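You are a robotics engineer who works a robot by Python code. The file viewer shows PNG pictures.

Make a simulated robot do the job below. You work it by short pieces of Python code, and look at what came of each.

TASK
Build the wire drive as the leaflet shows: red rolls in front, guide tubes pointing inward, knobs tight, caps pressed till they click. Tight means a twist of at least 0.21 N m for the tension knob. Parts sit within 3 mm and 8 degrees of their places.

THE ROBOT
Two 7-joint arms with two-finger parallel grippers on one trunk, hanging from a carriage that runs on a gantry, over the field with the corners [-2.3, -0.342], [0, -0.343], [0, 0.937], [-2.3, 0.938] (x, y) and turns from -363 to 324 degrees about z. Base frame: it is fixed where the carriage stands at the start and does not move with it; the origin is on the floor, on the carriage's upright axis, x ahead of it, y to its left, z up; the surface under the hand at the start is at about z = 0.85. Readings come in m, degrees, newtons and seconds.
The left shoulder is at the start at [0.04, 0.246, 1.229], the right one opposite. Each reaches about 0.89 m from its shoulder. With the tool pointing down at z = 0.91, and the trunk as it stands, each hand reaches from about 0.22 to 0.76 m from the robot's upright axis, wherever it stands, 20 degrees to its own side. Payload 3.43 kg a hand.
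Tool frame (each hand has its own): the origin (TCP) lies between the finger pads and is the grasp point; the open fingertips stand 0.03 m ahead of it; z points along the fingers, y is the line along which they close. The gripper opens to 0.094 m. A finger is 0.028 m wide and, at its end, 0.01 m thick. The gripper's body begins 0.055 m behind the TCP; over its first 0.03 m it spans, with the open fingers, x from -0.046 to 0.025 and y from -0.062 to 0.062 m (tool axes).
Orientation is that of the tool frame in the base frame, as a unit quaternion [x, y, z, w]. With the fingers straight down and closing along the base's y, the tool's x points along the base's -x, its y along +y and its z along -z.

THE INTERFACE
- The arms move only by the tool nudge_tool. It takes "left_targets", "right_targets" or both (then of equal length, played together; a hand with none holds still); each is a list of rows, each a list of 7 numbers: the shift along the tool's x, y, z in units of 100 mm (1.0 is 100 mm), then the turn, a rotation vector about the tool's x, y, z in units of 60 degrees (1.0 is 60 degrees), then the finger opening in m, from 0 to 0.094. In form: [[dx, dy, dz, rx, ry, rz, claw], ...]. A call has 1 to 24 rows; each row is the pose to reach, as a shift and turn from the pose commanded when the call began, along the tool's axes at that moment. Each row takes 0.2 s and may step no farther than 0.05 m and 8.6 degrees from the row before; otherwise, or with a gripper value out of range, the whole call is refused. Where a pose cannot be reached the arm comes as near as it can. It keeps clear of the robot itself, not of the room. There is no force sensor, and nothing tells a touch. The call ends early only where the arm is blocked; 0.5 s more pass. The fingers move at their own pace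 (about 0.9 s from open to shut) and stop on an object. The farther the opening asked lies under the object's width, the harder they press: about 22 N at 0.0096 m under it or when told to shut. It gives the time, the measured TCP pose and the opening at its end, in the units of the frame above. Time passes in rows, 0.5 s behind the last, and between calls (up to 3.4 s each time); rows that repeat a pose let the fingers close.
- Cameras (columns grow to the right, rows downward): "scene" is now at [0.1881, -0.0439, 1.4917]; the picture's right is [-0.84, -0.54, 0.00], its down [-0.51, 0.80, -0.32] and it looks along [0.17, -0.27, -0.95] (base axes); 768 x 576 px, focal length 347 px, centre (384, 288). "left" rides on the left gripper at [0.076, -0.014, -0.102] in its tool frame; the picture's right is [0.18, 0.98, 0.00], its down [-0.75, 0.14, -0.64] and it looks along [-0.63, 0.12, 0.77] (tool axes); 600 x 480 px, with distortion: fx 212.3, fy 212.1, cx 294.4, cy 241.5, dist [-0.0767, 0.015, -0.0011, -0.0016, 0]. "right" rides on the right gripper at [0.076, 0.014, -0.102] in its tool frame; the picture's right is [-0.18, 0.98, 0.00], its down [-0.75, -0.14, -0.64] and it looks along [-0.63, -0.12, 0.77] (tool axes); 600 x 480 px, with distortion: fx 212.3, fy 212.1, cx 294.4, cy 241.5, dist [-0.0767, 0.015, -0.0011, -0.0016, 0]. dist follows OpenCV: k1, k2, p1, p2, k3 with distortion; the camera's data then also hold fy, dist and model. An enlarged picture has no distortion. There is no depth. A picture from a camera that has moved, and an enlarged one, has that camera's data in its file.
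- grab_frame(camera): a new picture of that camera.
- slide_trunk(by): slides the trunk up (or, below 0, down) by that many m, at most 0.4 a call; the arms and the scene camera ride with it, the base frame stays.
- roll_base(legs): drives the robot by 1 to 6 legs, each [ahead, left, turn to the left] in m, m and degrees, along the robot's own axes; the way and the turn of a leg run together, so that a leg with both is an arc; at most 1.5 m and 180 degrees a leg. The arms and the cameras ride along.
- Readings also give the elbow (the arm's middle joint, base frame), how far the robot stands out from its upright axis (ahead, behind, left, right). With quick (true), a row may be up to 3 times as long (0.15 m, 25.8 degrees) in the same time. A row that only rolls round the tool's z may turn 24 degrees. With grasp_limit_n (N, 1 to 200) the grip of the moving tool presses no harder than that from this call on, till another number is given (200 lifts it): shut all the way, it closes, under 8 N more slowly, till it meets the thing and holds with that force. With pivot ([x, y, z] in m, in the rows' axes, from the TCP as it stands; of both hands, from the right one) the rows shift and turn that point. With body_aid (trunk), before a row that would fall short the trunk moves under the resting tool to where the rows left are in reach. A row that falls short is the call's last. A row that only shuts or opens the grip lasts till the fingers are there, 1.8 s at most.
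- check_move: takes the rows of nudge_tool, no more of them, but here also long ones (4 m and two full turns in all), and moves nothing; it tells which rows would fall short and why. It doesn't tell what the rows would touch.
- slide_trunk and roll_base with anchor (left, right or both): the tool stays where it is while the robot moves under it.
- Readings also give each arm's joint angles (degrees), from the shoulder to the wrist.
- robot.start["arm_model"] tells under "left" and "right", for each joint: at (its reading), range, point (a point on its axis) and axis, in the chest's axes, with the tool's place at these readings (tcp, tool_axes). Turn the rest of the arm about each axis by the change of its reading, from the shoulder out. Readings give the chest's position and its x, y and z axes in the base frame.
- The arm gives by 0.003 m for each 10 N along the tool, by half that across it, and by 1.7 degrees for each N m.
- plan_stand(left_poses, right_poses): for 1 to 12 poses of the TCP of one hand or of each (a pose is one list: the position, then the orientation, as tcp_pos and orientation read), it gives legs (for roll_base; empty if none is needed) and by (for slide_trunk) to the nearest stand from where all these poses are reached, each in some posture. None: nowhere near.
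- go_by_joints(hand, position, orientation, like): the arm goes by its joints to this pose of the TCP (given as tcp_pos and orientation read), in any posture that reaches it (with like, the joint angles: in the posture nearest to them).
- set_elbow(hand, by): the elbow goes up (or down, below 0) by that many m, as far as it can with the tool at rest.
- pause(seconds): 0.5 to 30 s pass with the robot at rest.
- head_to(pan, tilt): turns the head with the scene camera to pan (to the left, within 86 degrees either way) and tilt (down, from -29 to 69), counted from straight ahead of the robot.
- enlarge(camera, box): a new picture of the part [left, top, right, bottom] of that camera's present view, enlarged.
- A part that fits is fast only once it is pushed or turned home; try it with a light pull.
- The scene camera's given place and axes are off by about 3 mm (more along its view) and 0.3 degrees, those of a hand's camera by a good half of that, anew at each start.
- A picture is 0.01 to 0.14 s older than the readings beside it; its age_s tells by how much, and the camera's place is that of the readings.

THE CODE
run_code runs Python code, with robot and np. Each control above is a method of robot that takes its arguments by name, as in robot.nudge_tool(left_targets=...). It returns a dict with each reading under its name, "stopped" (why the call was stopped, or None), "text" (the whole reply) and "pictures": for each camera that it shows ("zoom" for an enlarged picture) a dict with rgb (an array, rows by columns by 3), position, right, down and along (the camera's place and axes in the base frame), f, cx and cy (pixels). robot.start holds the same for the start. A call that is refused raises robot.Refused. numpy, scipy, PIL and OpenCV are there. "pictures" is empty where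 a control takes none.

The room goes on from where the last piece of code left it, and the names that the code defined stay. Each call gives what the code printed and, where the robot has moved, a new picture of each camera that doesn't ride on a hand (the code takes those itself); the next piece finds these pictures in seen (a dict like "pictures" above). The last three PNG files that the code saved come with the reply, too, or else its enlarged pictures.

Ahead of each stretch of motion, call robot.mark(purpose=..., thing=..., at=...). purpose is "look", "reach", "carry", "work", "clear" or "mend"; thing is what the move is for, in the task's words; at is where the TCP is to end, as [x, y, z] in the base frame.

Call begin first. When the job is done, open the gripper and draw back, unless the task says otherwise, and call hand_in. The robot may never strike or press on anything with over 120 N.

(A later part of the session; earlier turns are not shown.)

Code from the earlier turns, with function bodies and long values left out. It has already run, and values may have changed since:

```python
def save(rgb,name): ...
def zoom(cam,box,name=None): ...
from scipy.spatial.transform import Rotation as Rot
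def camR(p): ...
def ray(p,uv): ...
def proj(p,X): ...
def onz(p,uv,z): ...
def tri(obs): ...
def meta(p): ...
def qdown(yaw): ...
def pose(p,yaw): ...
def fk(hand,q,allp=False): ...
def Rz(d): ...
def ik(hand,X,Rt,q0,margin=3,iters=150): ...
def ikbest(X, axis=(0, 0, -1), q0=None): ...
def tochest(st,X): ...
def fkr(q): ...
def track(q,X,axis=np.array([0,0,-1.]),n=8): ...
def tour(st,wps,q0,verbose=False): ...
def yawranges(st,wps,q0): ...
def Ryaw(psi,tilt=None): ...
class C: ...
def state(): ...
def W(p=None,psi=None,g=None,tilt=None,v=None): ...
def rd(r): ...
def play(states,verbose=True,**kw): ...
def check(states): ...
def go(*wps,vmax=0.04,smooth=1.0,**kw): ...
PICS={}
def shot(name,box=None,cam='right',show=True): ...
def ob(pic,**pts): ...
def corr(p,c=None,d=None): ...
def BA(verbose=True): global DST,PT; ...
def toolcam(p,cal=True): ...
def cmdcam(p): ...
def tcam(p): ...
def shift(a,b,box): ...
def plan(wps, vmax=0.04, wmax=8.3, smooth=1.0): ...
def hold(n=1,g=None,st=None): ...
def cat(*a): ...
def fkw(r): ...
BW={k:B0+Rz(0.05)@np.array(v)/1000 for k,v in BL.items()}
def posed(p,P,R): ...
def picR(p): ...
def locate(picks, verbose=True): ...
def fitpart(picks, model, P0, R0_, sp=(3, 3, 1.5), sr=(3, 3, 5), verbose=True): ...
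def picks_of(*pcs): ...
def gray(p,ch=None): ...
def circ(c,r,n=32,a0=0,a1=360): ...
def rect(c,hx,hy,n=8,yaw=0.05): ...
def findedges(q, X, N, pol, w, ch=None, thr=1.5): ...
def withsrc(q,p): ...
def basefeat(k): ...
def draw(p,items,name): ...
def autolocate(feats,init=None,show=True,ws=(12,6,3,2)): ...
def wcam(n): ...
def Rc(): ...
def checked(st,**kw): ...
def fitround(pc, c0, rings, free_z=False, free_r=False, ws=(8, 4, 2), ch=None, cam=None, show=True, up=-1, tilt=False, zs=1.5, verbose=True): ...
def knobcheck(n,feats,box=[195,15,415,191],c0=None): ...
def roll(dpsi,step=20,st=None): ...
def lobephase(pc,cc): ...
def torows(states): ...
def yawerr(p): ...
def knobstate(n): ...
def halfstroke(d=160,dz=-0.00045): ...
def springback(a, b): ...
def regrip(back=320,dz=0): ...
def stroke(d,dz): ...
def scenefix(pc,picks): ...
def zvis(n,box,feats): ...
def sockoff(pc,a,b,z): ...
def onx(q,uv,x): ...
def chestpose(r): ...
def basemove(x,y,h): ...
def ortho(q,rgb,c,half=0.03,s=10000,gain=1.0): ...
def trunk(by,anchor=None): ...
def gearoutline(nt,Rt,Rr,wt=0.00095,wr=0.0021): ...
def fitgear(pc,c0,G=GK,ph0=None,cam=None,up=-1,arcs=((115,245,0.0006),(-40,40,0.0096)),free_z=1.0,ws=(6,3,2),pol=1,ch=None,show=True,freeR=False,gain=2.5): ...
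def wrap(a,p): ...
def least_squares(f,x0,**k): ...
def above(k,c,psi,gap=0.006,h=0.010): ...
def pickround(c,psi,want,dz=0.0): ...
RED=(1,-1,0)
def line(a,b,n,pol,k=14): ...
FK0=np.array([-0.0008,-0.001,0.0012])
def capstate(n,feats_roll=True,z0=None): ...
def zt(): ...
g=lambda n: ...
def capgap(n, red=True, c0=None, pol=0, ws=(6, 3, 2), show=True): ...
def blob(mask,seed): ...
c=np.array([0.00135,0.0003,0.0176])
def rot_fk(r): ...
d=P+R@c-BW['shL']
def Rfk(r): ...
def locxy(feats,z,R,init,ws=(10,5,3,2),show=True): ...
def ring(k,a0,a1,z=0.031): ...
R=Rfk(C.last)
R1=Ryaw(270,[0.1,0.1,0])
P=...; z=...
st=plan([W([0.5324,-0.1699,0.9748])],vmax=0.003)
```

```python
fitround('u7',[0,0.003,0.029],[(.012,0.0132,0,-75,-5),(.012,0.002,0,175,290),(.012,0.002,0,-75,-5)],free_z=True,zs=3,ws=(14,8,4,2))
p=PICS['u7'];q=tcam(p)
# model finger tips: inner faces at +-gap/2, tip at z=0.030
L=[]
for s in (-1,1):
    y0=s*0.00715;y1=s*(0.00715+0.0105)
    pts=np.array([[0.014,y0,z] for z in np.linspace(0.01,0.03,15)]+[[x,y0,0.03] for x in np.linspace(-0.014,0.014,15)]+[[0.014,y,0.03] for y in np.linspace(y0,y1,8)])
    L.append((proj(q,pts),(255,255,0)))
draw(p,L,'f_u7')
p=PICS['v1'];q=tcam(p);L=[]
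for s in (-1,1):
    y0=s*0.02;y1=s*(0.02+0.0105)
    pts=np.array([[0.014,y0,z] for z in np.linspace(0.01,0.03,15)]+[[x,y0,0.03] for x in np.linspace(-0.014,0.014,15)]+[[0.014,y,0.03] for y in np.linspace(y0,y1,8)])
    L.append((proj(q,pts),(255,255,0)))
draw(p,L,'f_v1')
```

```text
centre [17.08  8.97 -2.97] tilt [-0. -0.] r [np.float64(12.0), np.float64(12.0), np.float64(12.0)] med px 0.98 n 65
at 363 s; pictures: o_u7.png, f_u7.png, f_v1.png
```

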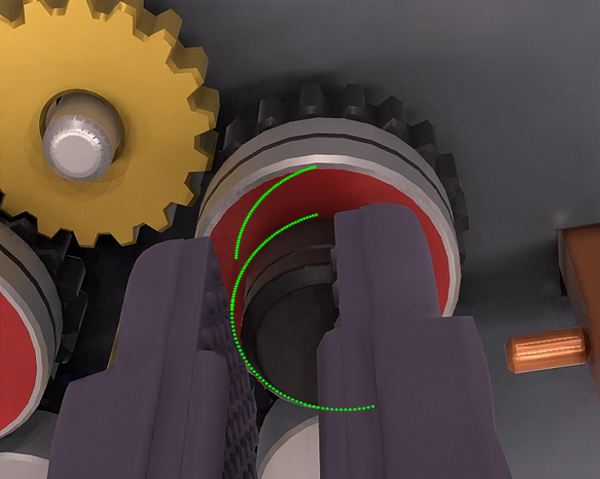

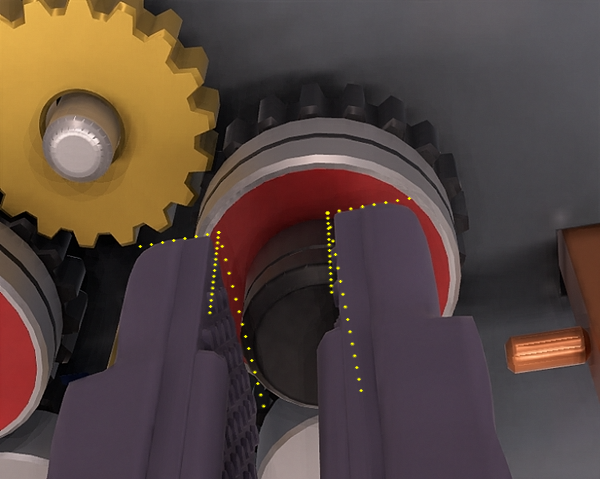

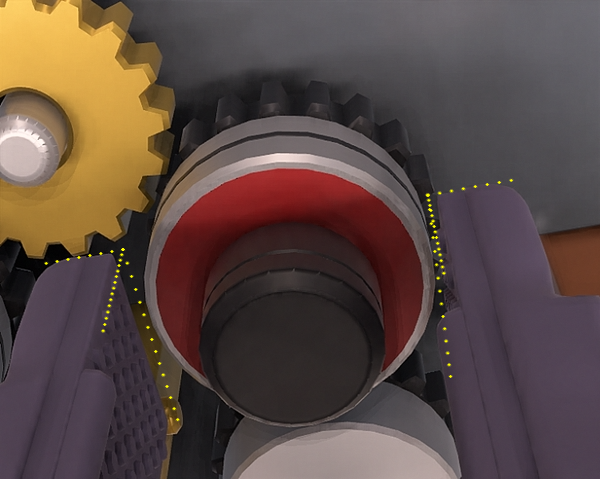

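```python
xy=np.array([0.5326,-0.1692])
st=plan([W([0.5324,-0.1699,0.979],270,0.031,v=0.003)]);st=cat(st,hold(1,0.031,st))
play(st,verbose=False) if False else None
s0=state()
def plan_from(s,wps,**kw):
    keep=(C.P.copy(),C.psi,C.tilt.copy(),C.g)
    C.P,C.psi,C.tilt,C.g=s[:3].copy(),s[3],s[4:7].copy(),s[7]
    try: return plan(wps,**kw)
    finally: C.P,C.psi,C.tilt,C.g=keep
s2=plan_from(st[-1],[W(np.r_[xy,0.9945],270,v=0.008)])
s3=hold(1,0.0,s2)
s4=plan_from(s3[-1],[W(np.r_[xy,0.979],270,0.0,v=0.004)])
S=cat(st,s2,s3,s4);print(np.round(S[:,[0,1,2,7]],4))
checked(S);zt()
print('fk rot',rot_fk(C.last),'fk-cmd',fkw(C.last)-C.P)
shot('x1',[240,150,350,238],show=False);shot('x1s',[370,234,400,264],cam='scene',show=False)
save(g('x1'),'x1.png');save(g('x1s'),'x1s.png')
```

```text
[[ 0.5324 -0.1699  0.9758  0.031 ]
 [ 0.5324 -0.1699  0.978   0.031 ]
 [ 0.5324 -0.1699  0.979   0.031 ]
 [ 0.5324 -0.1699  0.979   0.031 ]
 [ 0.5324 -0.1697  0.9829  0.031 ]
 [ 0.5326 -0.1694  0.9906  0.031 ]
 [ 0.5326 -0.1692  0.9945  0.031 ]
 [ 0.5326 -0.1692  0.9945  0.    ]
 [ 0.5326 -0.1692  0.9926  0.    ]
 [ 0.5326 -0.1692  0.9887  0.    ]
 [ 0.5326 -0.1692  0.9848  0.    ]
 [ 0.5326 -0.1692  0.9809  0.    ]
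 [ 0.5326 -0.1692  0.979   0.    ]]
t 367.2 rows 13 cmd [ 0.5326 -0.1692  0.979 ] 270.0 err mm [-0.7 -1.  10.4] deg [ 0.16  0.65 -0.16] gap 0.0 q [ -52.  100.   -9.   56.  -37.   36. -115.] trunk 1.4015
cmd z 0.979 give mm 9.5 tool z 0.9885 tips above deck 44.9
fk rot [ 0.1204  0.8815 -0.1561] fk-cmd [-0.0011 -0.001   0.0098]
at 367 s; pictures: scene, x1.png, x1s.png
```

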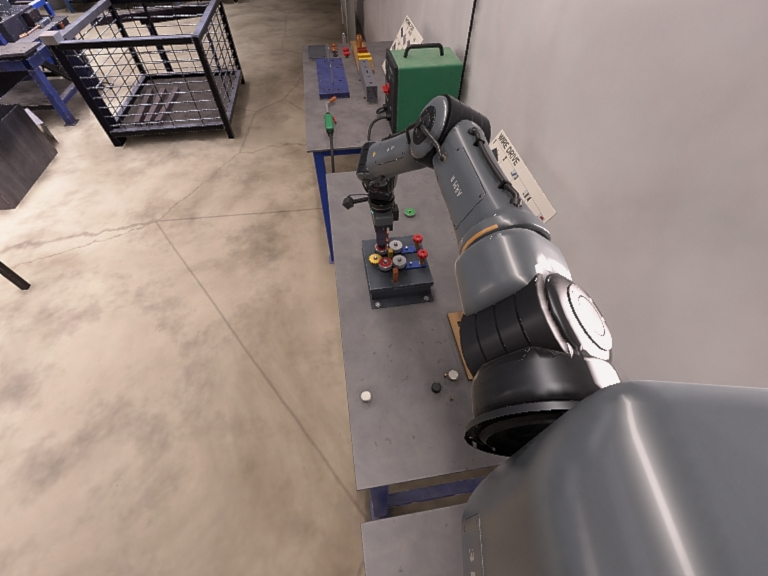

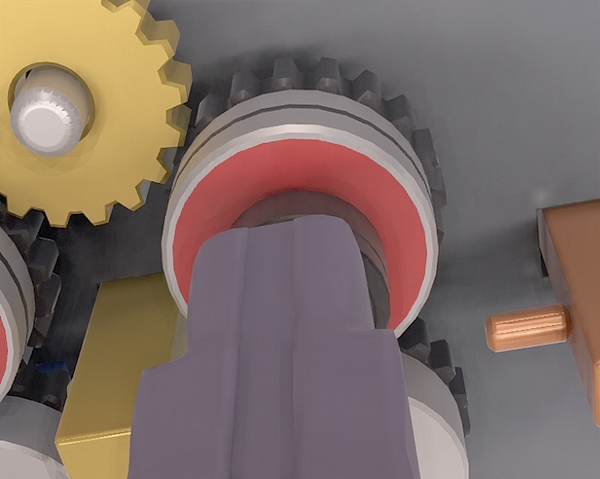

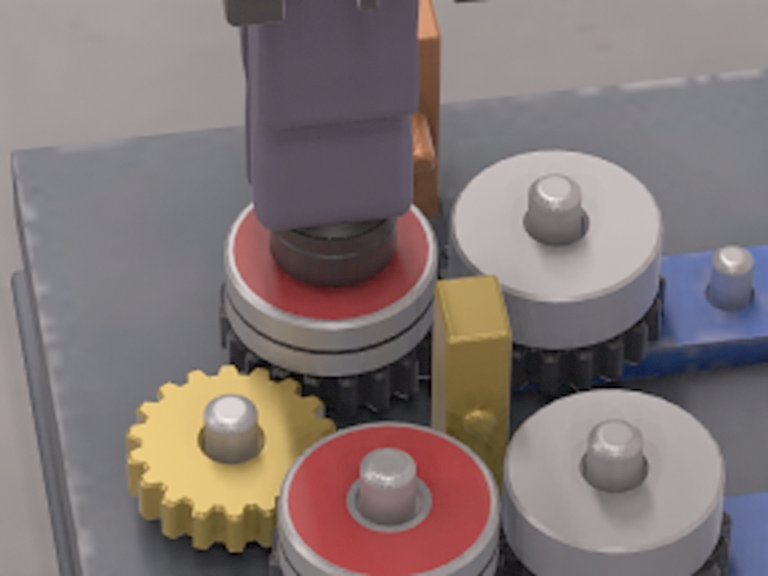

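```python
def edgegap(n):
    # px between the red ring's edge and the cap's lower edge, along the middle columns
    im=PICS[n]['rgb'].astype(float);red=(im[...,0]-im[...,1])/(im.sum(2)+1)
    out=[]
    for col in range(280,312,4):
        v=red[100:260,col-1:col+2].mean(1);m=v>0.5*np.percentile(v,90);i=np.nonzero(m)[0];out.append((i[0]+100,i[-1]+100))
    o=np.array(out).mean(0);return np.round(np.r_[o,o[1]-o[0]],1)
for n in ['u1','u3','x1']: print(n,edgegap(n))
for i,z in enumerate([0.9775,0.976]):
    s=state();s[2]=z
    r=play([s]);zt();print('fk rot',rot_fk(C.last),'fk-cmd',fkw(C.last)-C.P)
    n='x%d'%(2+i);shot(n,[240,150,350,238],show=False);e=edgegap(n);print(n,e)
    if r['right_finger_gap']>0.001 or abs(e[2]-edgegap('x1')[2])>3: break
shot('x3s',[370,234,400,264],cam='scene',show=False)
save(g(n),n+'.png');save(g('x3s'),'x3s.png')
```

```text
u1 [149.5 203.4  53.9]
u3 [152.  203.5  51.5]
x1 [139.2 192.9  53.6]
t 367.5 rows 1 cmd [ 0.5326 -0.1692  0.9775] 270.0 err mm [-0.5 -0.9 11.9] deg [-0.08  0.89  0.  ] gap 0.0 q [ -52.  100.   -8.   56.  -37.   36. -115.] trunk 1.4019
cmd z 0.9775 give mm 11.5 tool z 0.989 tips above deck 45.4
fk rot [-0.1876  0.8587 -0.2247] fk-cmd [-0.0004 -0.0023  0.0122]
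x2 [140.1 195.   54.9]
t 368.0 rows 1 cmd [ 0.5326 -0.1692  0.976 ] 270.0 err mm [-0.2 -0.8 13.4] deg [-0.16  0.97  0.  ] gap 0.0 q [ -53.  100.   -8.   56.  -36.   36. -114.] trunk 1.4018
cmd z 0.976 give mm 12.8 tool z 0.9888 tips above deck 45.2
fk rot [-0.1684  0.9834 -0.2931] fk-cmd [-0.0006 -0.0016  0.0134]
x3 [140.6 194.   53.4]
at 368 s; pictures: scene, x3.png, x3s.png
```

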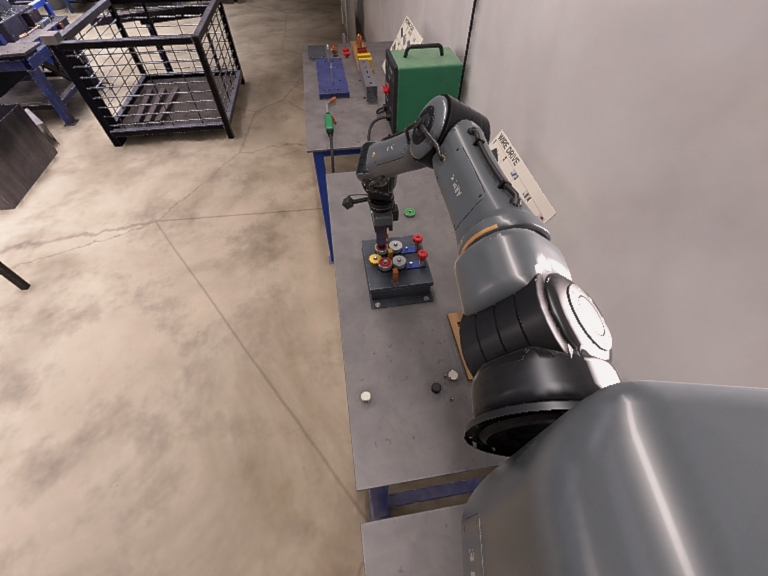

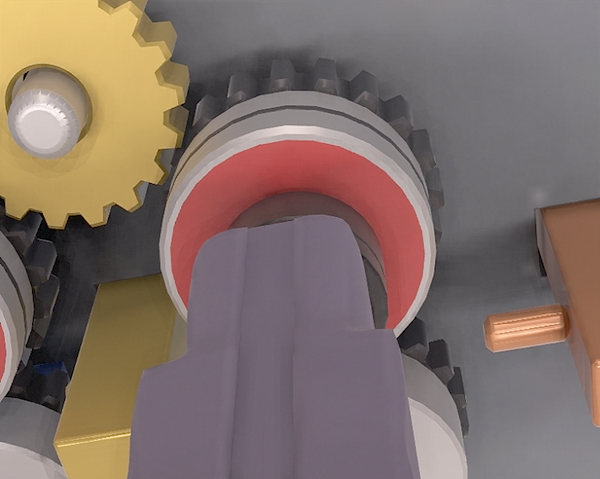

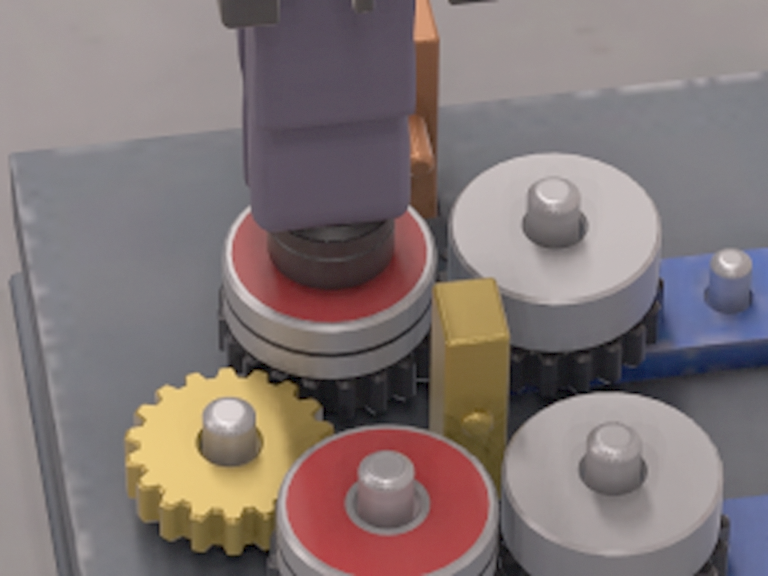

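```python
def resync():
    p,R=rd(C.last);C.P=0.5*(p-np.array([-0.0005,-0.001,0.0002]))+0.5*(fkw(C.last)-FK0)
    e=0.5*(np.degrees(Rot.from_matrix(R@Ryaw(C.psi).T).as_rotvec())+rot_fk(C.last));C.tilt=np.array([e[0],e[1],0.]);print('resync',C.P,C.tilt)
for i,(x,z) in enumerate([(0.5312,0.975),(0.5302,0.974),(0.5298,0.973)]):
    s=state();s[2]=z;s[0]=x
    try: r=play([s])
    except RuntimeError: resync();r=C.last
    zt();print('fk rot',rot_fk(C.last),'fk-cmd',fkw(C.last)-C.P)
    n='x%d'%(4+i);shot(n,[240,150,350,238],show=False);e=edgegap(n);print(n,e)
    if r['stopped'] or r['right_finger_gap']>0.001 or abs(e[2]-edgegap('x1')[2])>3: break
shot('x6s',[370,234,400,264],cam='scene',show=False)
save(g(n),n+'.png');save(g('x6s'),'x6s.png')
```

```text
t 368.5 rows 1 cmd [ 0.5312 -0.1692  0.975 ] 270.0 err mm [-0.2 -0.9 14.1] deg [-0.16  0.97  0.  ] gap 0.0 q [ -53.  100.   -8.   56.  -36.   36. -114.] trunk 1.4017
cmd z 0.975 give mm 13.8 tool z 0.9888 tips above deck 45.2
fk rot [-0.2135  0.906  -0.1613] fk-cmd [ 0.0014 -0.0015  0.0147]
x4 [142.  194.5  52.5]
t 368.8 rows 1 cmd [ 0.5302 -0.1692  0.974 ] 270.0 err mm [ 0.9 -1.  15.1] deg [-0.16  0.81  0.  ] gap 0.0 q [ -52.  100.   -8.   56.  -37.   36. -115.] trunk 1.4018
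cmd z 0.974 give mm 14.9 tool z 0.9889 tips above deck 45.3
fk rot [-0.1787  0.7867 -0.2214] fk-cmd [ 0.0024 -0.0013  0.0158]
x5 [141.5 193.6  52.1]
t 369.0 rows 1 cmd [ 0.5298 -0.1692  0.973 ] 270.0 err mm [ 1.3 -0.9 16.1] deg [-0.16  0.81 -0.32] gap 0.0 q [ -52.  100.   -8.   56.  -36.   36. -114.] trunk 1.4018
cmd z 0.973 give mm 15.7 tool z 0.9887 tips above deck 45.1
fk rot [-0.1512  0.7526 -0.304 ] fk-cmd [ 0.0026 -0.0009  0.0164]
x6 [142.  194.6  52.6]
at 369 s; pictures: scene, x6.png, x6s.png
```

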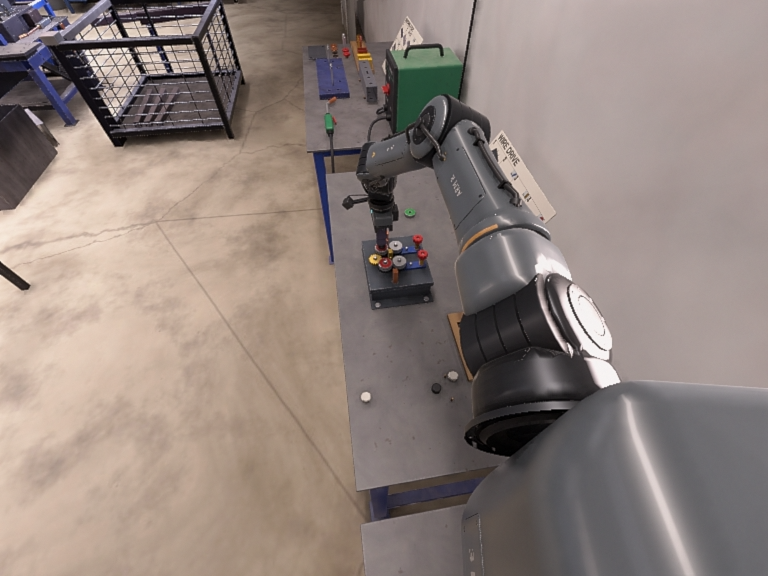

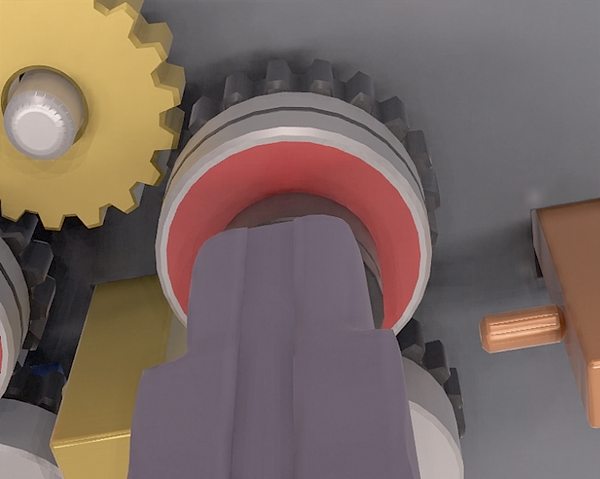

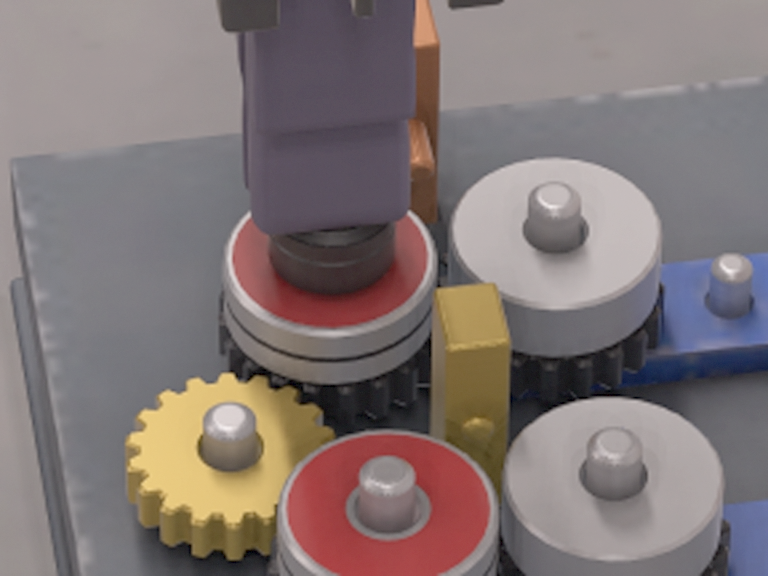

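```python
robot.mark(purpose='work',thing='black cap on the left front shaft (light pull)',at=[0.5326,-0.1692,0.981])
s1=plan([W([0.5326,-0.1692,0.989],270,0.0,v=0.006),W([0.5326,-0.1692,0.9915],270,0.0,v=0.003)])
s2=hold(1,0.032,s1)
s3=plan_from(s2[-1],[W([0.5326,-0.1688,0.9805],270,v=0.006)])
s4=hold(2,0.0195,s3)
checked(cat(s1,s2,s3,s4));zt()
shot('y1',[240,150,350,238],show=False);c,_=capgap('y1',c0=[0,0,0.019],show=False,ws=(10,5,2))
checked(plan([W(C.P+[0,0,0.003])],vmax=0.0015));zt()
shot('y2',[240,150,350,238],show=False);capgap('y2',c0=c+[0,0,0.001],ws=(10,5,2),show=False)
save(np.hstack([g('y1'),g('y2')]),'cmp.png')
```

```text
t 372.7 rows 11 cmd [ 0.5326 -0.1688  0.9805] 270.0 err mm [ 0.3 -0.1  0. ] deg [ 0.16 -0.32  0.  ] gap 0.0229 q [ -54.  100.   -8.   56.  -34.   34. -114.] trunk 1.4028
cmd z 0.9805 give mm 0.3 tool z 0.9808 tips above deck 37.2
y1 cap in tool [-0.9  0.2 19.3] cap top above roll face 16.13
t 373.7 rows 3 cmd [ 0.5326 -0.1688  0.9835] 270.0 err mm [-1.1 -0.6  0.7] deg [ 0.24 -0.24 -0.16] gap 0.0229 q [ -52.  100.   -9.   56.  -36.   34. -114.] trunk 1.4029
cmd z 0.9835 give mm 0.8 tool z 0.9843 tips above deck 40.7
y2 cap in tool [-0.7  0.2 19.2] cap top above roll face 19.51
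at 374 s; pictures: scene, cmp.png
```

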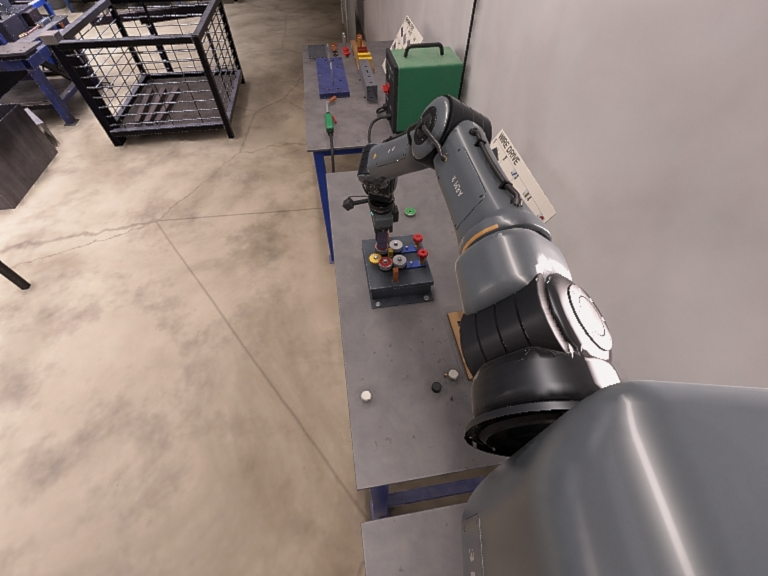

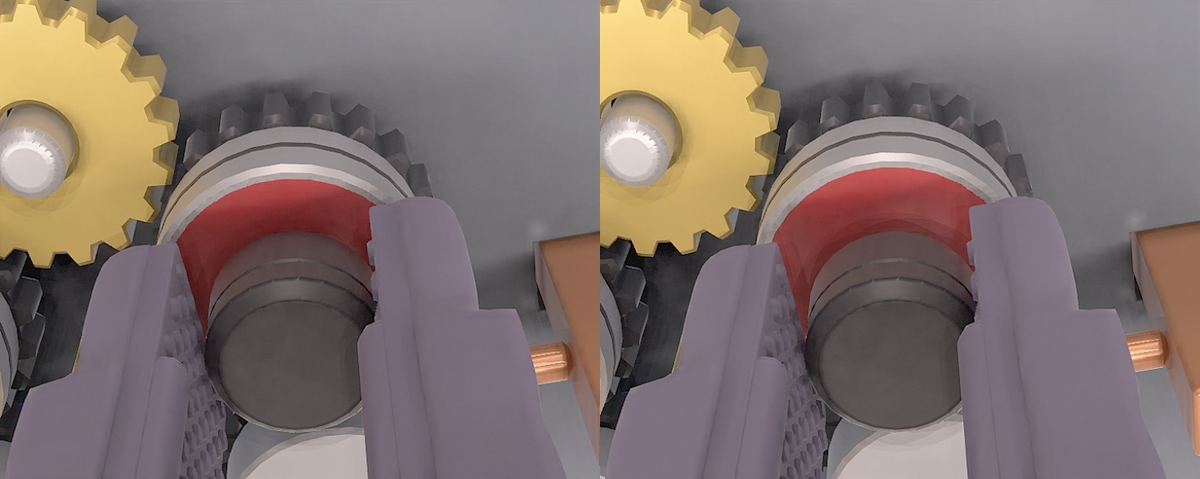

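```python
robot.mark(purpose='mend',thing='black cap to the right front shaft',at=[0.4685,-0.1677,0.9905])
st=plan([W(C.P+[0,0,0.007],270,0.0,v=0.004),W([0.529,-0.1686,1.018],v=0.012),W([0.475,-0.1677,1.018],v=0.025),W([0.4685,-0.1677,1.006],v=0.012),W([0.4685,-0.1677,0.9905],v=0.006)])
checked(st)
print('fk rot',rot_fk(C.last),'fk-cmd',fkw(C.last)-C.P)
shot('z1',[240,150,350,238],show=False);shot('z1c',[310,120,410,220],show=False);shot('z1s',[370,240,400,270],cam='scene',show=False)
c=fitround('z1',[-0.0008,0.0002,0.0192],[(.012,0.0132,0,-55,40),(.012,0.002,0,140,235)],free_z=True,zs=0.2,ws=(6,3,2),show=False)
R=Rfk(C.last);z=C.P[2]+0.0003
for fe in ({'z1c':['mot']},{'z1c':['shL']},{'z1':[ring('shR',60,190)]}):
    P=locxy(fe,z,R,C.P+[0.0003,-0.0028,0],show=False,ws=(14,7,3,2));print('cap-pin',np.round((P+R@c-BW['shR'])*1000,2))
P=locxy({'z1c':['mot','shL']},z,R,C.P+[0.0003,-0.0028,0],ws=(14,7,3,2))
save(g('z1'),'z1.png');save(g('z1s'),'z1s.png')
```

```text
t 376.1 rows 11 cmd [ 0.4685 -0.1677  0.9905] 270.0 err mm [-1.1 -1.9  0.3] deg [ 0.24 -0.24 -0.16] gap 0.0226 q [  -3.  103.  -54.   78.  -35.   23. -109.] trunk 1.4039
fk rot [ 0.2381 -0.1861 -0.1302] fk-cmd [-0.001  -0.0016  0.0012]
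centre [-0.64  0.27 18.9 ] tilt [ 0. -0.] r [np.float64(12.0), np.float64(12.0)] med px 0.37 n 89
cap-pin [-0.77  0.3  16.79]
cap-pin [-0.77  0.26 16.79]
cap-pin [ 0.04  0.81 16.79]
at 376 s; pictures: scene, o_z1c.png, z1.png, z1s.png
```

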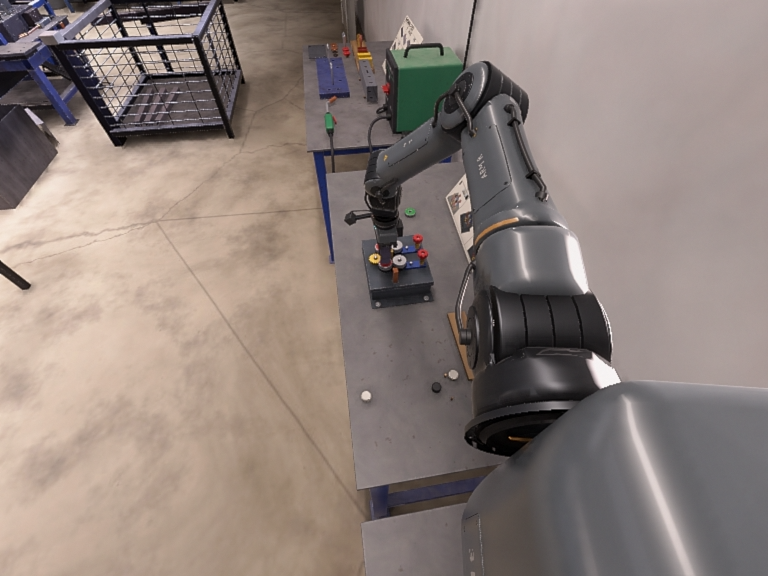

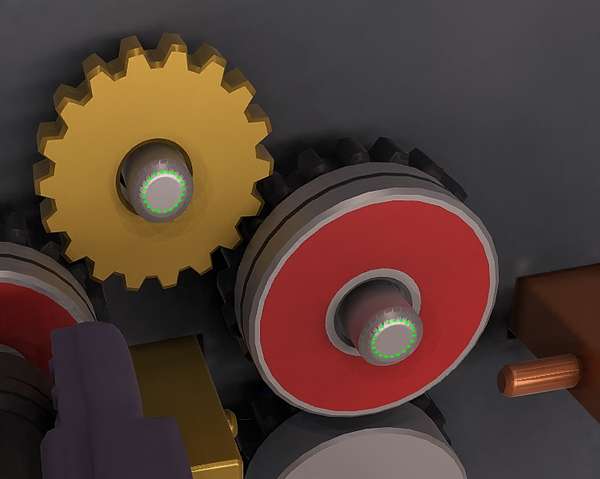

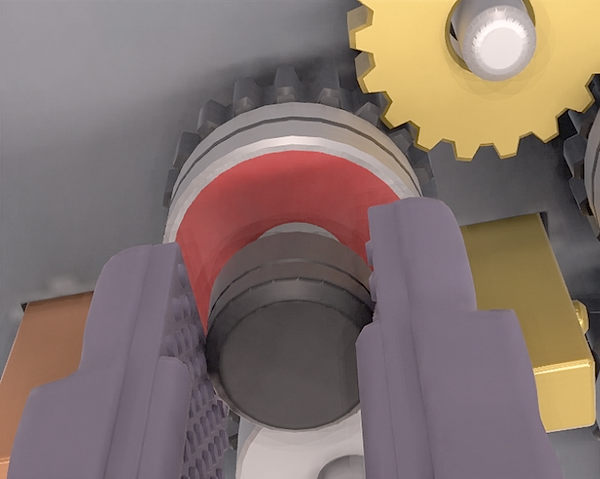

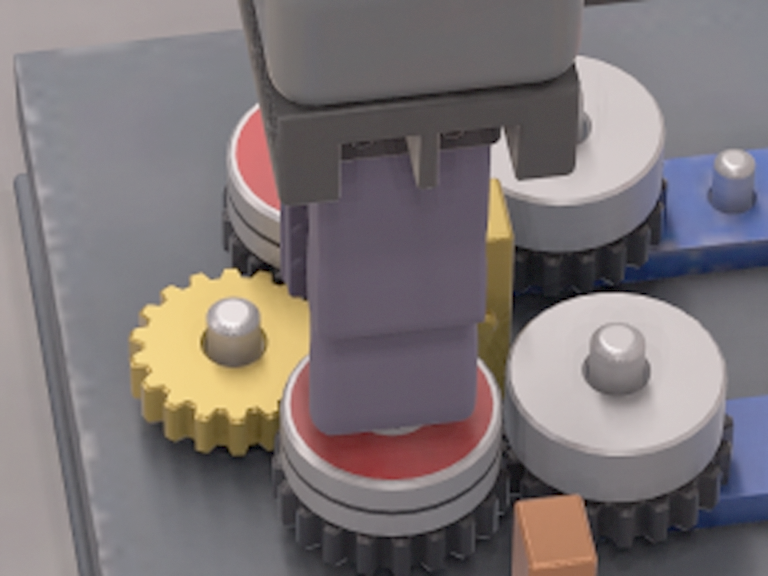

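```python
robot.mark(purpose='work',thing='black cap on the right front shaft (press home)',at=[0.4692,-0.168,0.98])
st=plan([W([0.4692,-0.168,0.9885],v=0.002),W([0.4692,-0.168,0.9755],v=0.003)])
checked(cat(st,hold(1,0.0,st)));zt()
print('fk rot',rot_fk(C.last),'fk-cmd',fkw(C.last)-C.P)
shot('z2',[240,150,350,238],show=False);capgap('z2',c0=c,ws=(10,5,2))
shot('lf4',[440,180,480,240],cam='scene',show=False);save(g('lf4'),'lf4.png')
shot('lf5',[470,265,560,345],show=False);save(g('lf5'),'lf5.png')
```

```text
t 377.8 rows 8 cmd [ 0.4692 -0.168   0.9755] 270.0 err mm [-1.6 -1.5  6.1] deg [0.24 0.08 0.  ] gap 0.0226 q [  -4.  101.  -52.   76.  -36.   22. -111.] trunk 1.4041
cmd z 0.9755 give mm 5.3 tool z 0.9808 tips above deck 37.2
fk rot [ 0.1534  0.152  -0.0257] fk-cmd [-0.0015 -0.0013  0.0056]
z2 cap in tool [-1.8 -0.3 20.6] cap top above roll face 15.44
at 378 s; pictures: scene, o_z2.png, lf4.png, lf5.png
```

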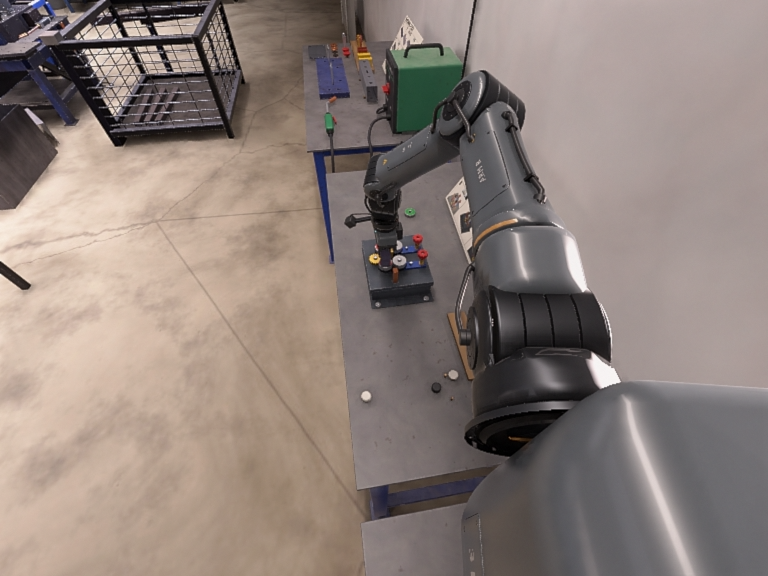

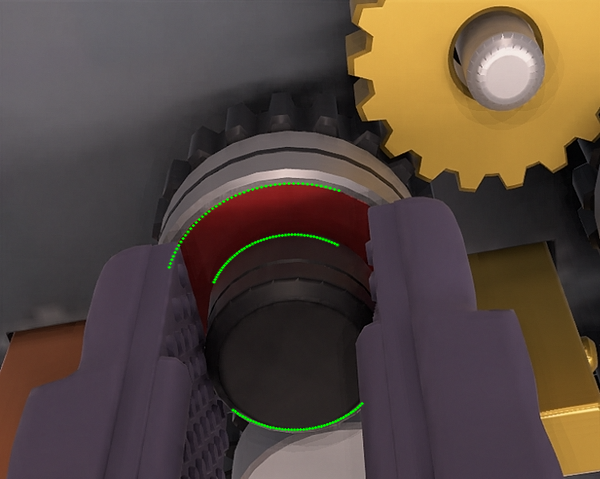

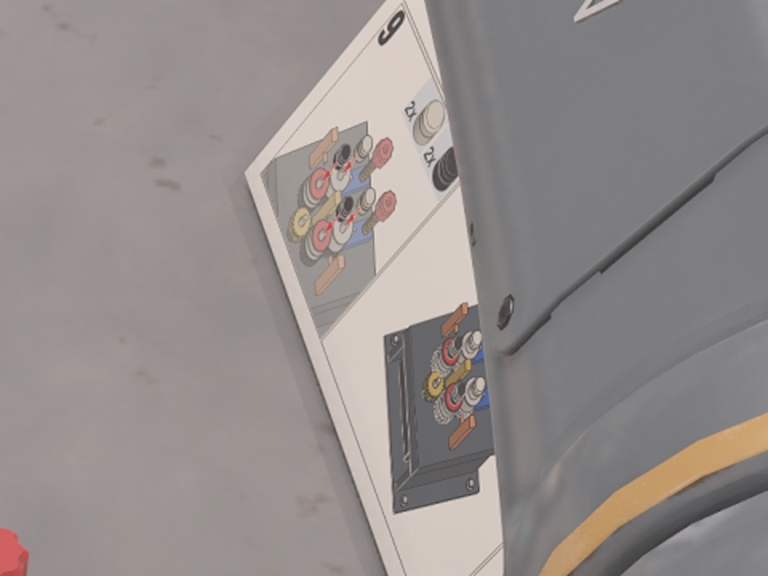

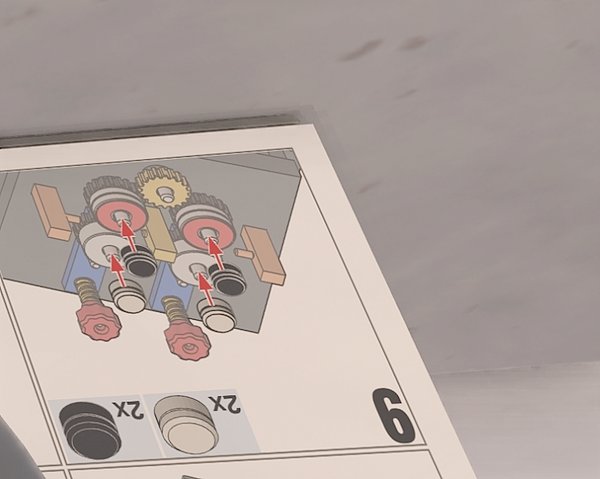

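```python
shot('lf6',[425,265,485,313],show=False);save(g('lf6'),'lf6.png')
shot('lf7',[474,318,514,350],show=False);save(g('lf7'),'lf7.png')
shot('lf8',[455,208,475,228],cam='scene',show=False);save(g('lf8'),'lf8.png')
```

```text
at 378 s; pictures: lf6.png, lf7.png, lf8.png
```

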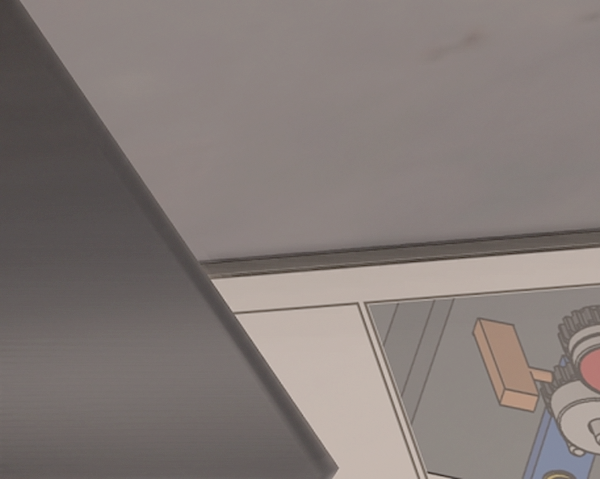

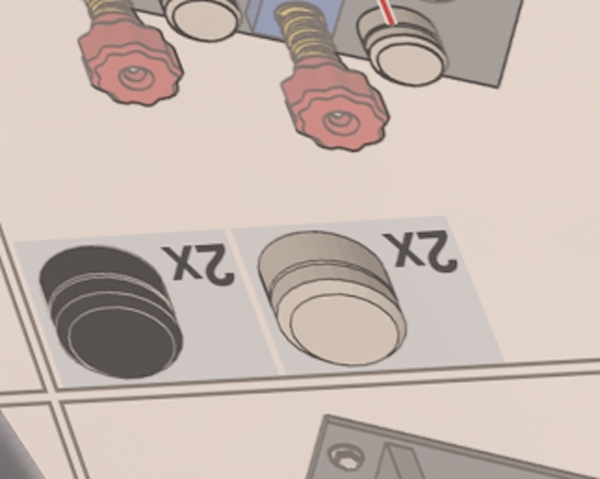

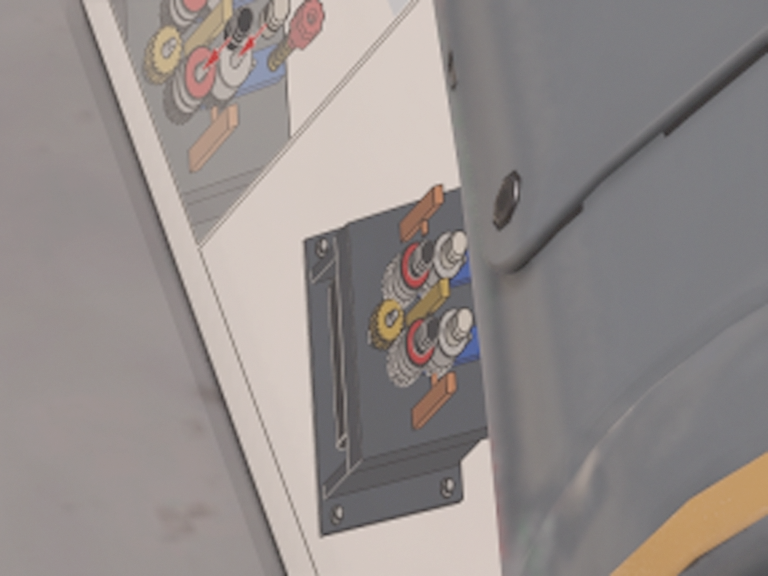

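```python
robot.mark(purpose='work',thing='black cap on the right front shaft (light pull)',at=[0.4692,-0.168,0.983])
play(plan([W([0.4692,-0.168,0.9805])],vmax=0.005))
shot('z3',[240,150,350,238],show=False)
st=cat(hold(2),plan([W([0.4692,-0.168,0.9833])],vmax=0.0015))
play(st,grasp_limit_n=4);zt()
shot('z4',[240,150,350,238],show=False)
for n in ('z2','z3','z4'): print(n,edgegap(n))
save(np.hstack([g('z3'),g('z4')]),'cmp.png')
```

```text
t 378.5 rows 2 cmd [ 0.4692 -0.168   0.9805] 270.0 err mm [-1.8 -1.6  1.1] deg [ 0.24 -0.08  0.  ] gap 0.0226 q [  -4.  101.  -53.   77.  -36.   22. -110.] trunk 1.4037
t 379.6 rows 5 cmd [ 0.4692 -0.168   0.9833] 270.0 err mm [-1.7 -1.6 -1.7] deg [ 0.32 -0.    0.  ] gap 0.023 q [  -4.  101.  -52.   76.  -36.   22. -110.] trunk 1.4038
cmd z 0.9833 give mm -2.3 tool z 0.981 tips above deck 37.4
z2 [184.6 232.2  47.6]
z3 [184.5 232.4  47.9]
z4 [184.5 232.4  47.9]
at 380 s; pictures: scene, cmp.png
```

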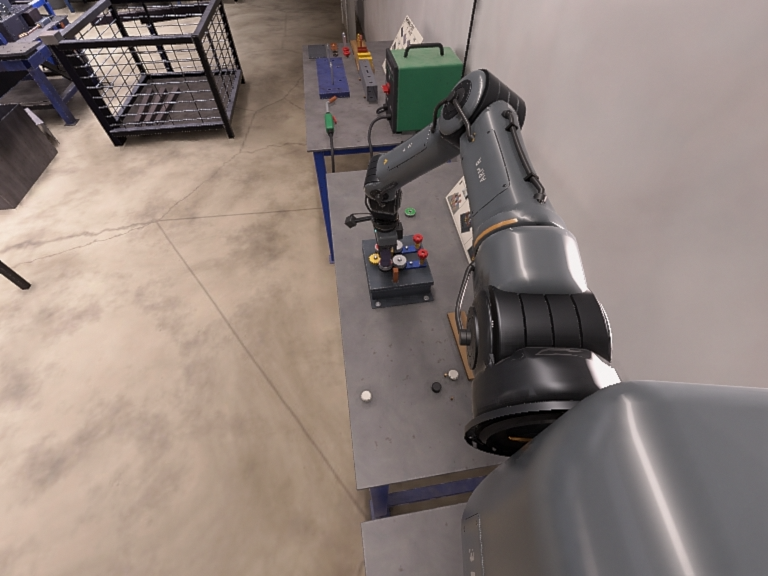

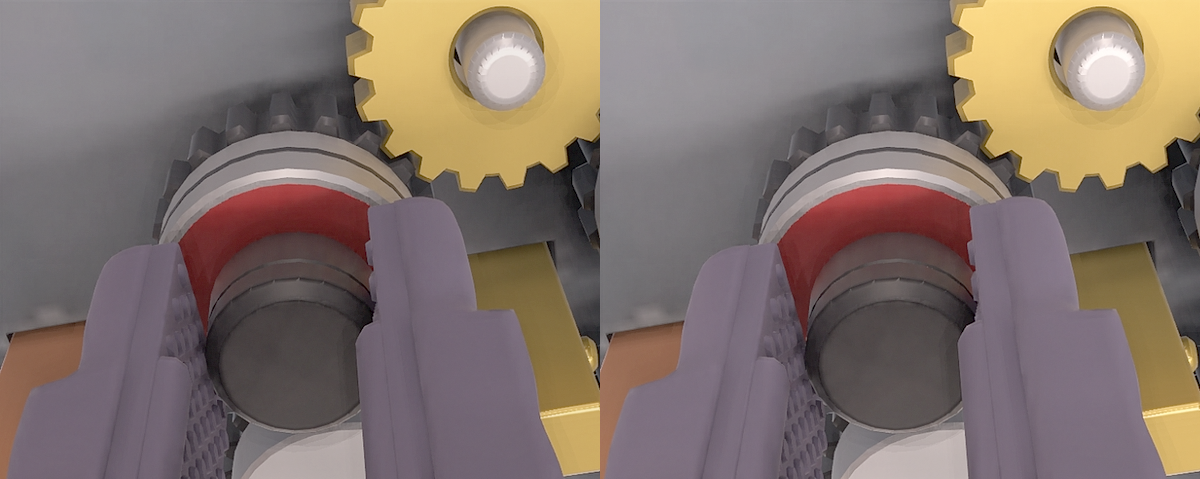

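```python
p=PICS['u6']
k2=onz(p,(251,364),0.8655);w1=onz(p,(517,165),0.8655);p1=onz(p,(391,171),0.870);p1b=onz(p,(382,203),0.852);p2=onz(p,(498,540),0.870)
print('K2',k2,'W1',w1,'peg1',p1,p1b,'peg2',p2)
print({k:PT[k] for k in ('K1','K2','W1','W2') if k in PT})
R=Rfk(C.last)
for n,cc in (('z4',np.array([-0.0008,0.0002,0.0192])),):
    cc=fitround(n,cc,[(.012,0.0132,0,-55,40),(.012,0.002,0,140,235)],ws=(4,2),show=False)
    P=locxy({n:['mot']},0.9813,R,C.P+[-0.0005,-0.0028,0],ws=(14,7,3,2),show=False);print(n,'cap-pin',np.round((P+R@cc-BW['shR'])*1000,2))
cc=fitround('y1',[-0.0008,0.0002,0.0192],[(.012,0.0132,0,-55,40),(.012,0.002,0,140,235)],ws=(4,2),show=False)
P=locxy({'y1':['mot']},0.9813,Ryaw(270,[0.16,-0.2,0]),[0.533,-0.171,0],ws=(14,7,3,2),show=False);print('y1 cap-pin',np.round((P+Ryaw(270,[0.16,-0.2,0])@cc-BW['shL'])*1000,2))
```

```text
K2 [ 0.1111 -0.2391  0.8655] W1 [ 0.1361 -0.2885  0.8655] peg1 [ 0.1364 -0.2676  0.87  ] [ 0.1387 -0.2693  0.852 ] peg2 [ 0.077  -0.2678  0.87  ]
{'K1': array([ 0.1492, -0.1545,  0.866 ]), 'K2': array([ 0.1129, -0.2396,  0.866 ]), 'W1': array([ 0.1376, -0.2891,  0.866 ]), 'W2': array([ 0.1169, -0.0653,  0.866 ])}
centre [-0.93  0.19 19.2 ] tilt [-0.  0.] r [np.float64(12.0), np.float64(12.0)] med px 0.47 n 79
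z4 cap-pin [-0.18  0.17  7.  ]
centre [-0.82  0.24 19.2 ] tilt [ 0. -0.] r [np.float64(12.0), np.float64(12.0)] med px 0.4 n 74
y1 cap-pin [-0.27  0.23  7.  ]
at 380 s; pictures: none, as the robot has not moved
```

```python
robot.mark(purpose='clear',thing='black cap on the right front shaft',at=[0.4692,-0.168,1.008])
s1=cat(plan([W([0.4692,-0.168,0.9815],270,0.032,v=0.004)]))
s1=cat(s1,hold(1,0.032,s1))
s2=plan_from(s1[-1],[W([0.4692,-0.168,1.008],v=0.012)])
checked(cat(s1,s2),grasp_limit_n=200)
shot('a_r',[240,150,350,238],show=False)
robot.mark(purpose='reach',thing='second black cap',at=[0.1139,-0.2396,0.887])
checked(plan([W([0.36,-0.19,1.012],270,0.04),W([0.16,-0.233,0.965]),W([0.1139,-0.2396,0.93],v=0.025),W([0.1139,-0.2396,0.902],v=0.012)]))
shot('k2a',[250,155,340,227],show=False)
c=fitround('k2a',[0,0,0.0365],[(.012,0.0132,1,-65,60),(.012,0.002,1,110,250)],free_z=True,zs=0.7,ws=(24,12,6,3,2))
save(g('a_r'),'a_r.png')
```

```text
t 381.9 rows 7 cmd [ 0.4692 -0.168   1.008 ] 270.0 err mm [-0.4 -2.1 -0.1] deg [ 0.32 -0.    0.  ] gap 0.0321 q [  -2.  105.  -54.   80.  -35.   24. -109.] trunk 1.4039
t 385.2 rows 14 cmd [ 0.1139 -0.2396  0.902 ] 270.0 err mm [-1.1 -0.9 -1.2] deg [ 0.32 -0.    0.  ] gap 0.0401 q [   1.   97.  -86.  129.   -5.  -32. -100.] trunk 1.4009
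centre [-1.7   0.54 33.64] tilt [-0.  0.] r [np.float64(12.0), np.float64(12.0)] med px 0.29 n 93
at 385 s; pictures: scene, o_k2a.png, a_r.png
```

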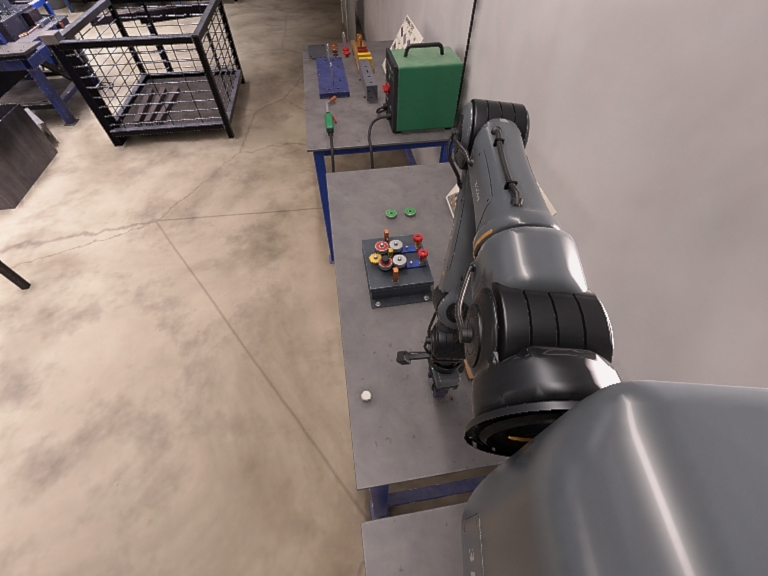

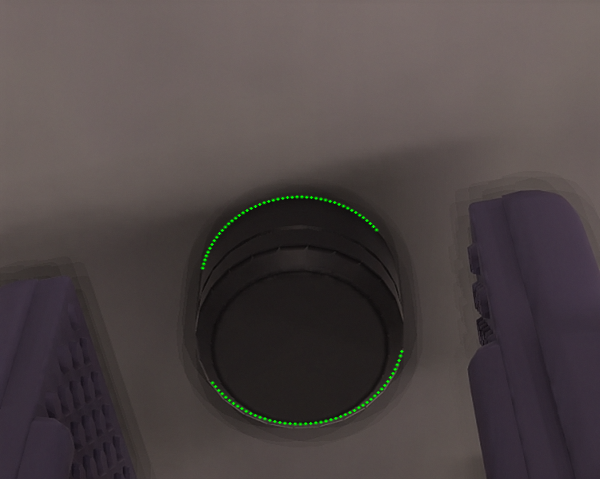

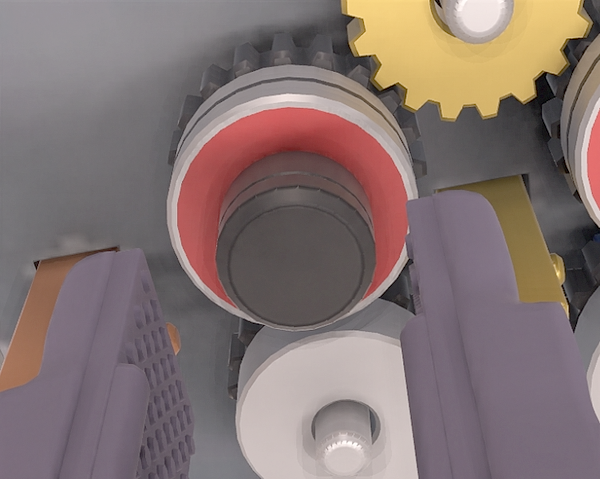

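```python
pickround(c,270,[0,0,0.019])
shot('k2b',[240,150,350,238],show=False)
c=fitround('k2b',[0,0,0.019],[(.012,0.0132,1,-55,40),(.012,0.002,1,140,235)],free_z=True,zs=0.5,ws=(12,6,3,2))
assert 0.021<C.last['right_finger_gap']<0.025
```

```text
t 386.9 rows 5 cmd [ 0.1146 -0.2411  0.8874] 270.0 err mm [-0.4 -0.  -1.6] deg [ 0.32 -0.    0.  ] gap 0.0231 q [   0.   95.  -87.  127.   -4.  -32. -101.] trunk 1.4009
centre [ 0.66  0.16 18.83] tilt [ 0. -0.] r [np.float64(12.0), np.float64(12.0)] med px 0.24 n 95
at 387 s; pictures: scene, o_k2b.png
```

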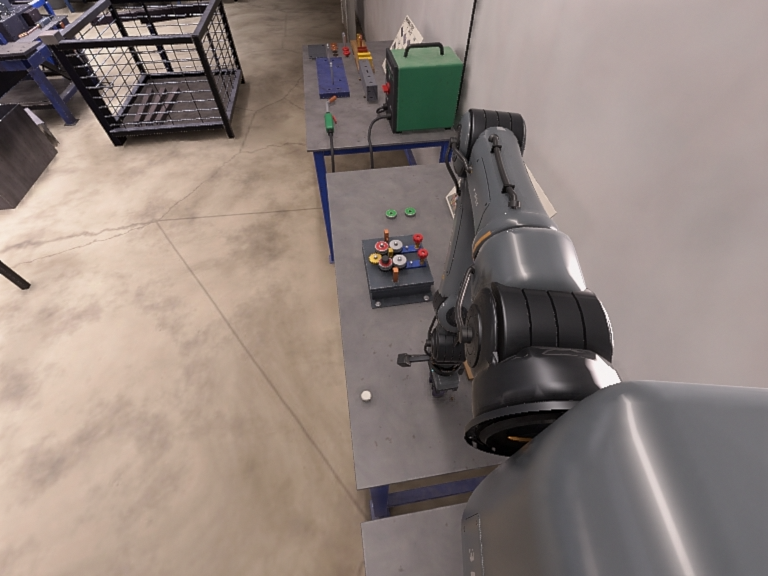

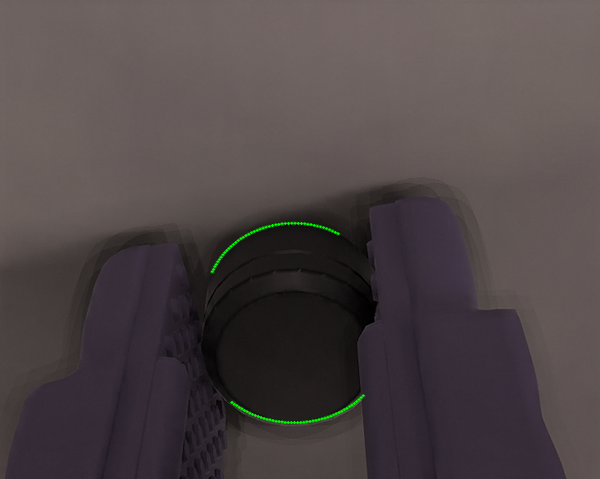

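```python
c=np.array([0.001,0.0002,0.0182])
t=np.array([0.5324,-0.1695,0.9895])
robot.mark(purpose='carry',thing='second black cap to the left front shaft',at=t.tolist())
p0=C.P.copy()
checked(plan([W(p0+[0,0,0.012],v=0.012),W(p0+[0.02,0.004,0.06],v=0.035),W([0.35,-0.19,1.017]),W([0.515,-0.171,1.017]),W(np.r_[t[:2],1.006],v=0.015),W(t,v=0.007)]))
print('fk rot',rot_fk(C.last),'fk-cmd',fkw(C.last)-C.P)
shot('k2c',[240,150,350,238],show=False)
c=fitround('k2c',c,[(.012,0.0132,0,-55,40),(.012,0.002,0,140,235)],ws=(6,3,2),show=False)
R=Rfk(C.last);z=C.P[2]+0.0003
for fe in ({'k2c':['mot']},{'k2c':[ring('shL',60,190)]}):
    P=locxy(fe,z,R,C.P+[0.0003,-0.0028,0],show=True,ws=(14,7,3,2));print('cap-pin',np.round((P+R@c-BW['shL'])*1000,2))
```

```text
t 391.1 rows 18 cmd [ 0.5324 -0.1695  0.9895] 270.0 err mm [-2.1 -0.9  0.6] deg [ 0.24 -0.41  0.  ] gap 0.0231 q [ -47.   97.   -8.   56.  -42.   32. -120.] trunk 1.401
fk rot [ 0.204  -0.3752 -0.0033] fk-cmd [-0.0003 -0.002   0.0001]
centre [ 0.94  0.33 18.2 ] tilt [-0.  0.] r [np.float64(12.0), np.float64(12.0)] med px 0.4 n 82
cap-pin [ 0.59  0.01 16.51]
cap-pin [ 0.98  0.11 16.51]
at 391 s; pictures: scene, o_k2c.png
```

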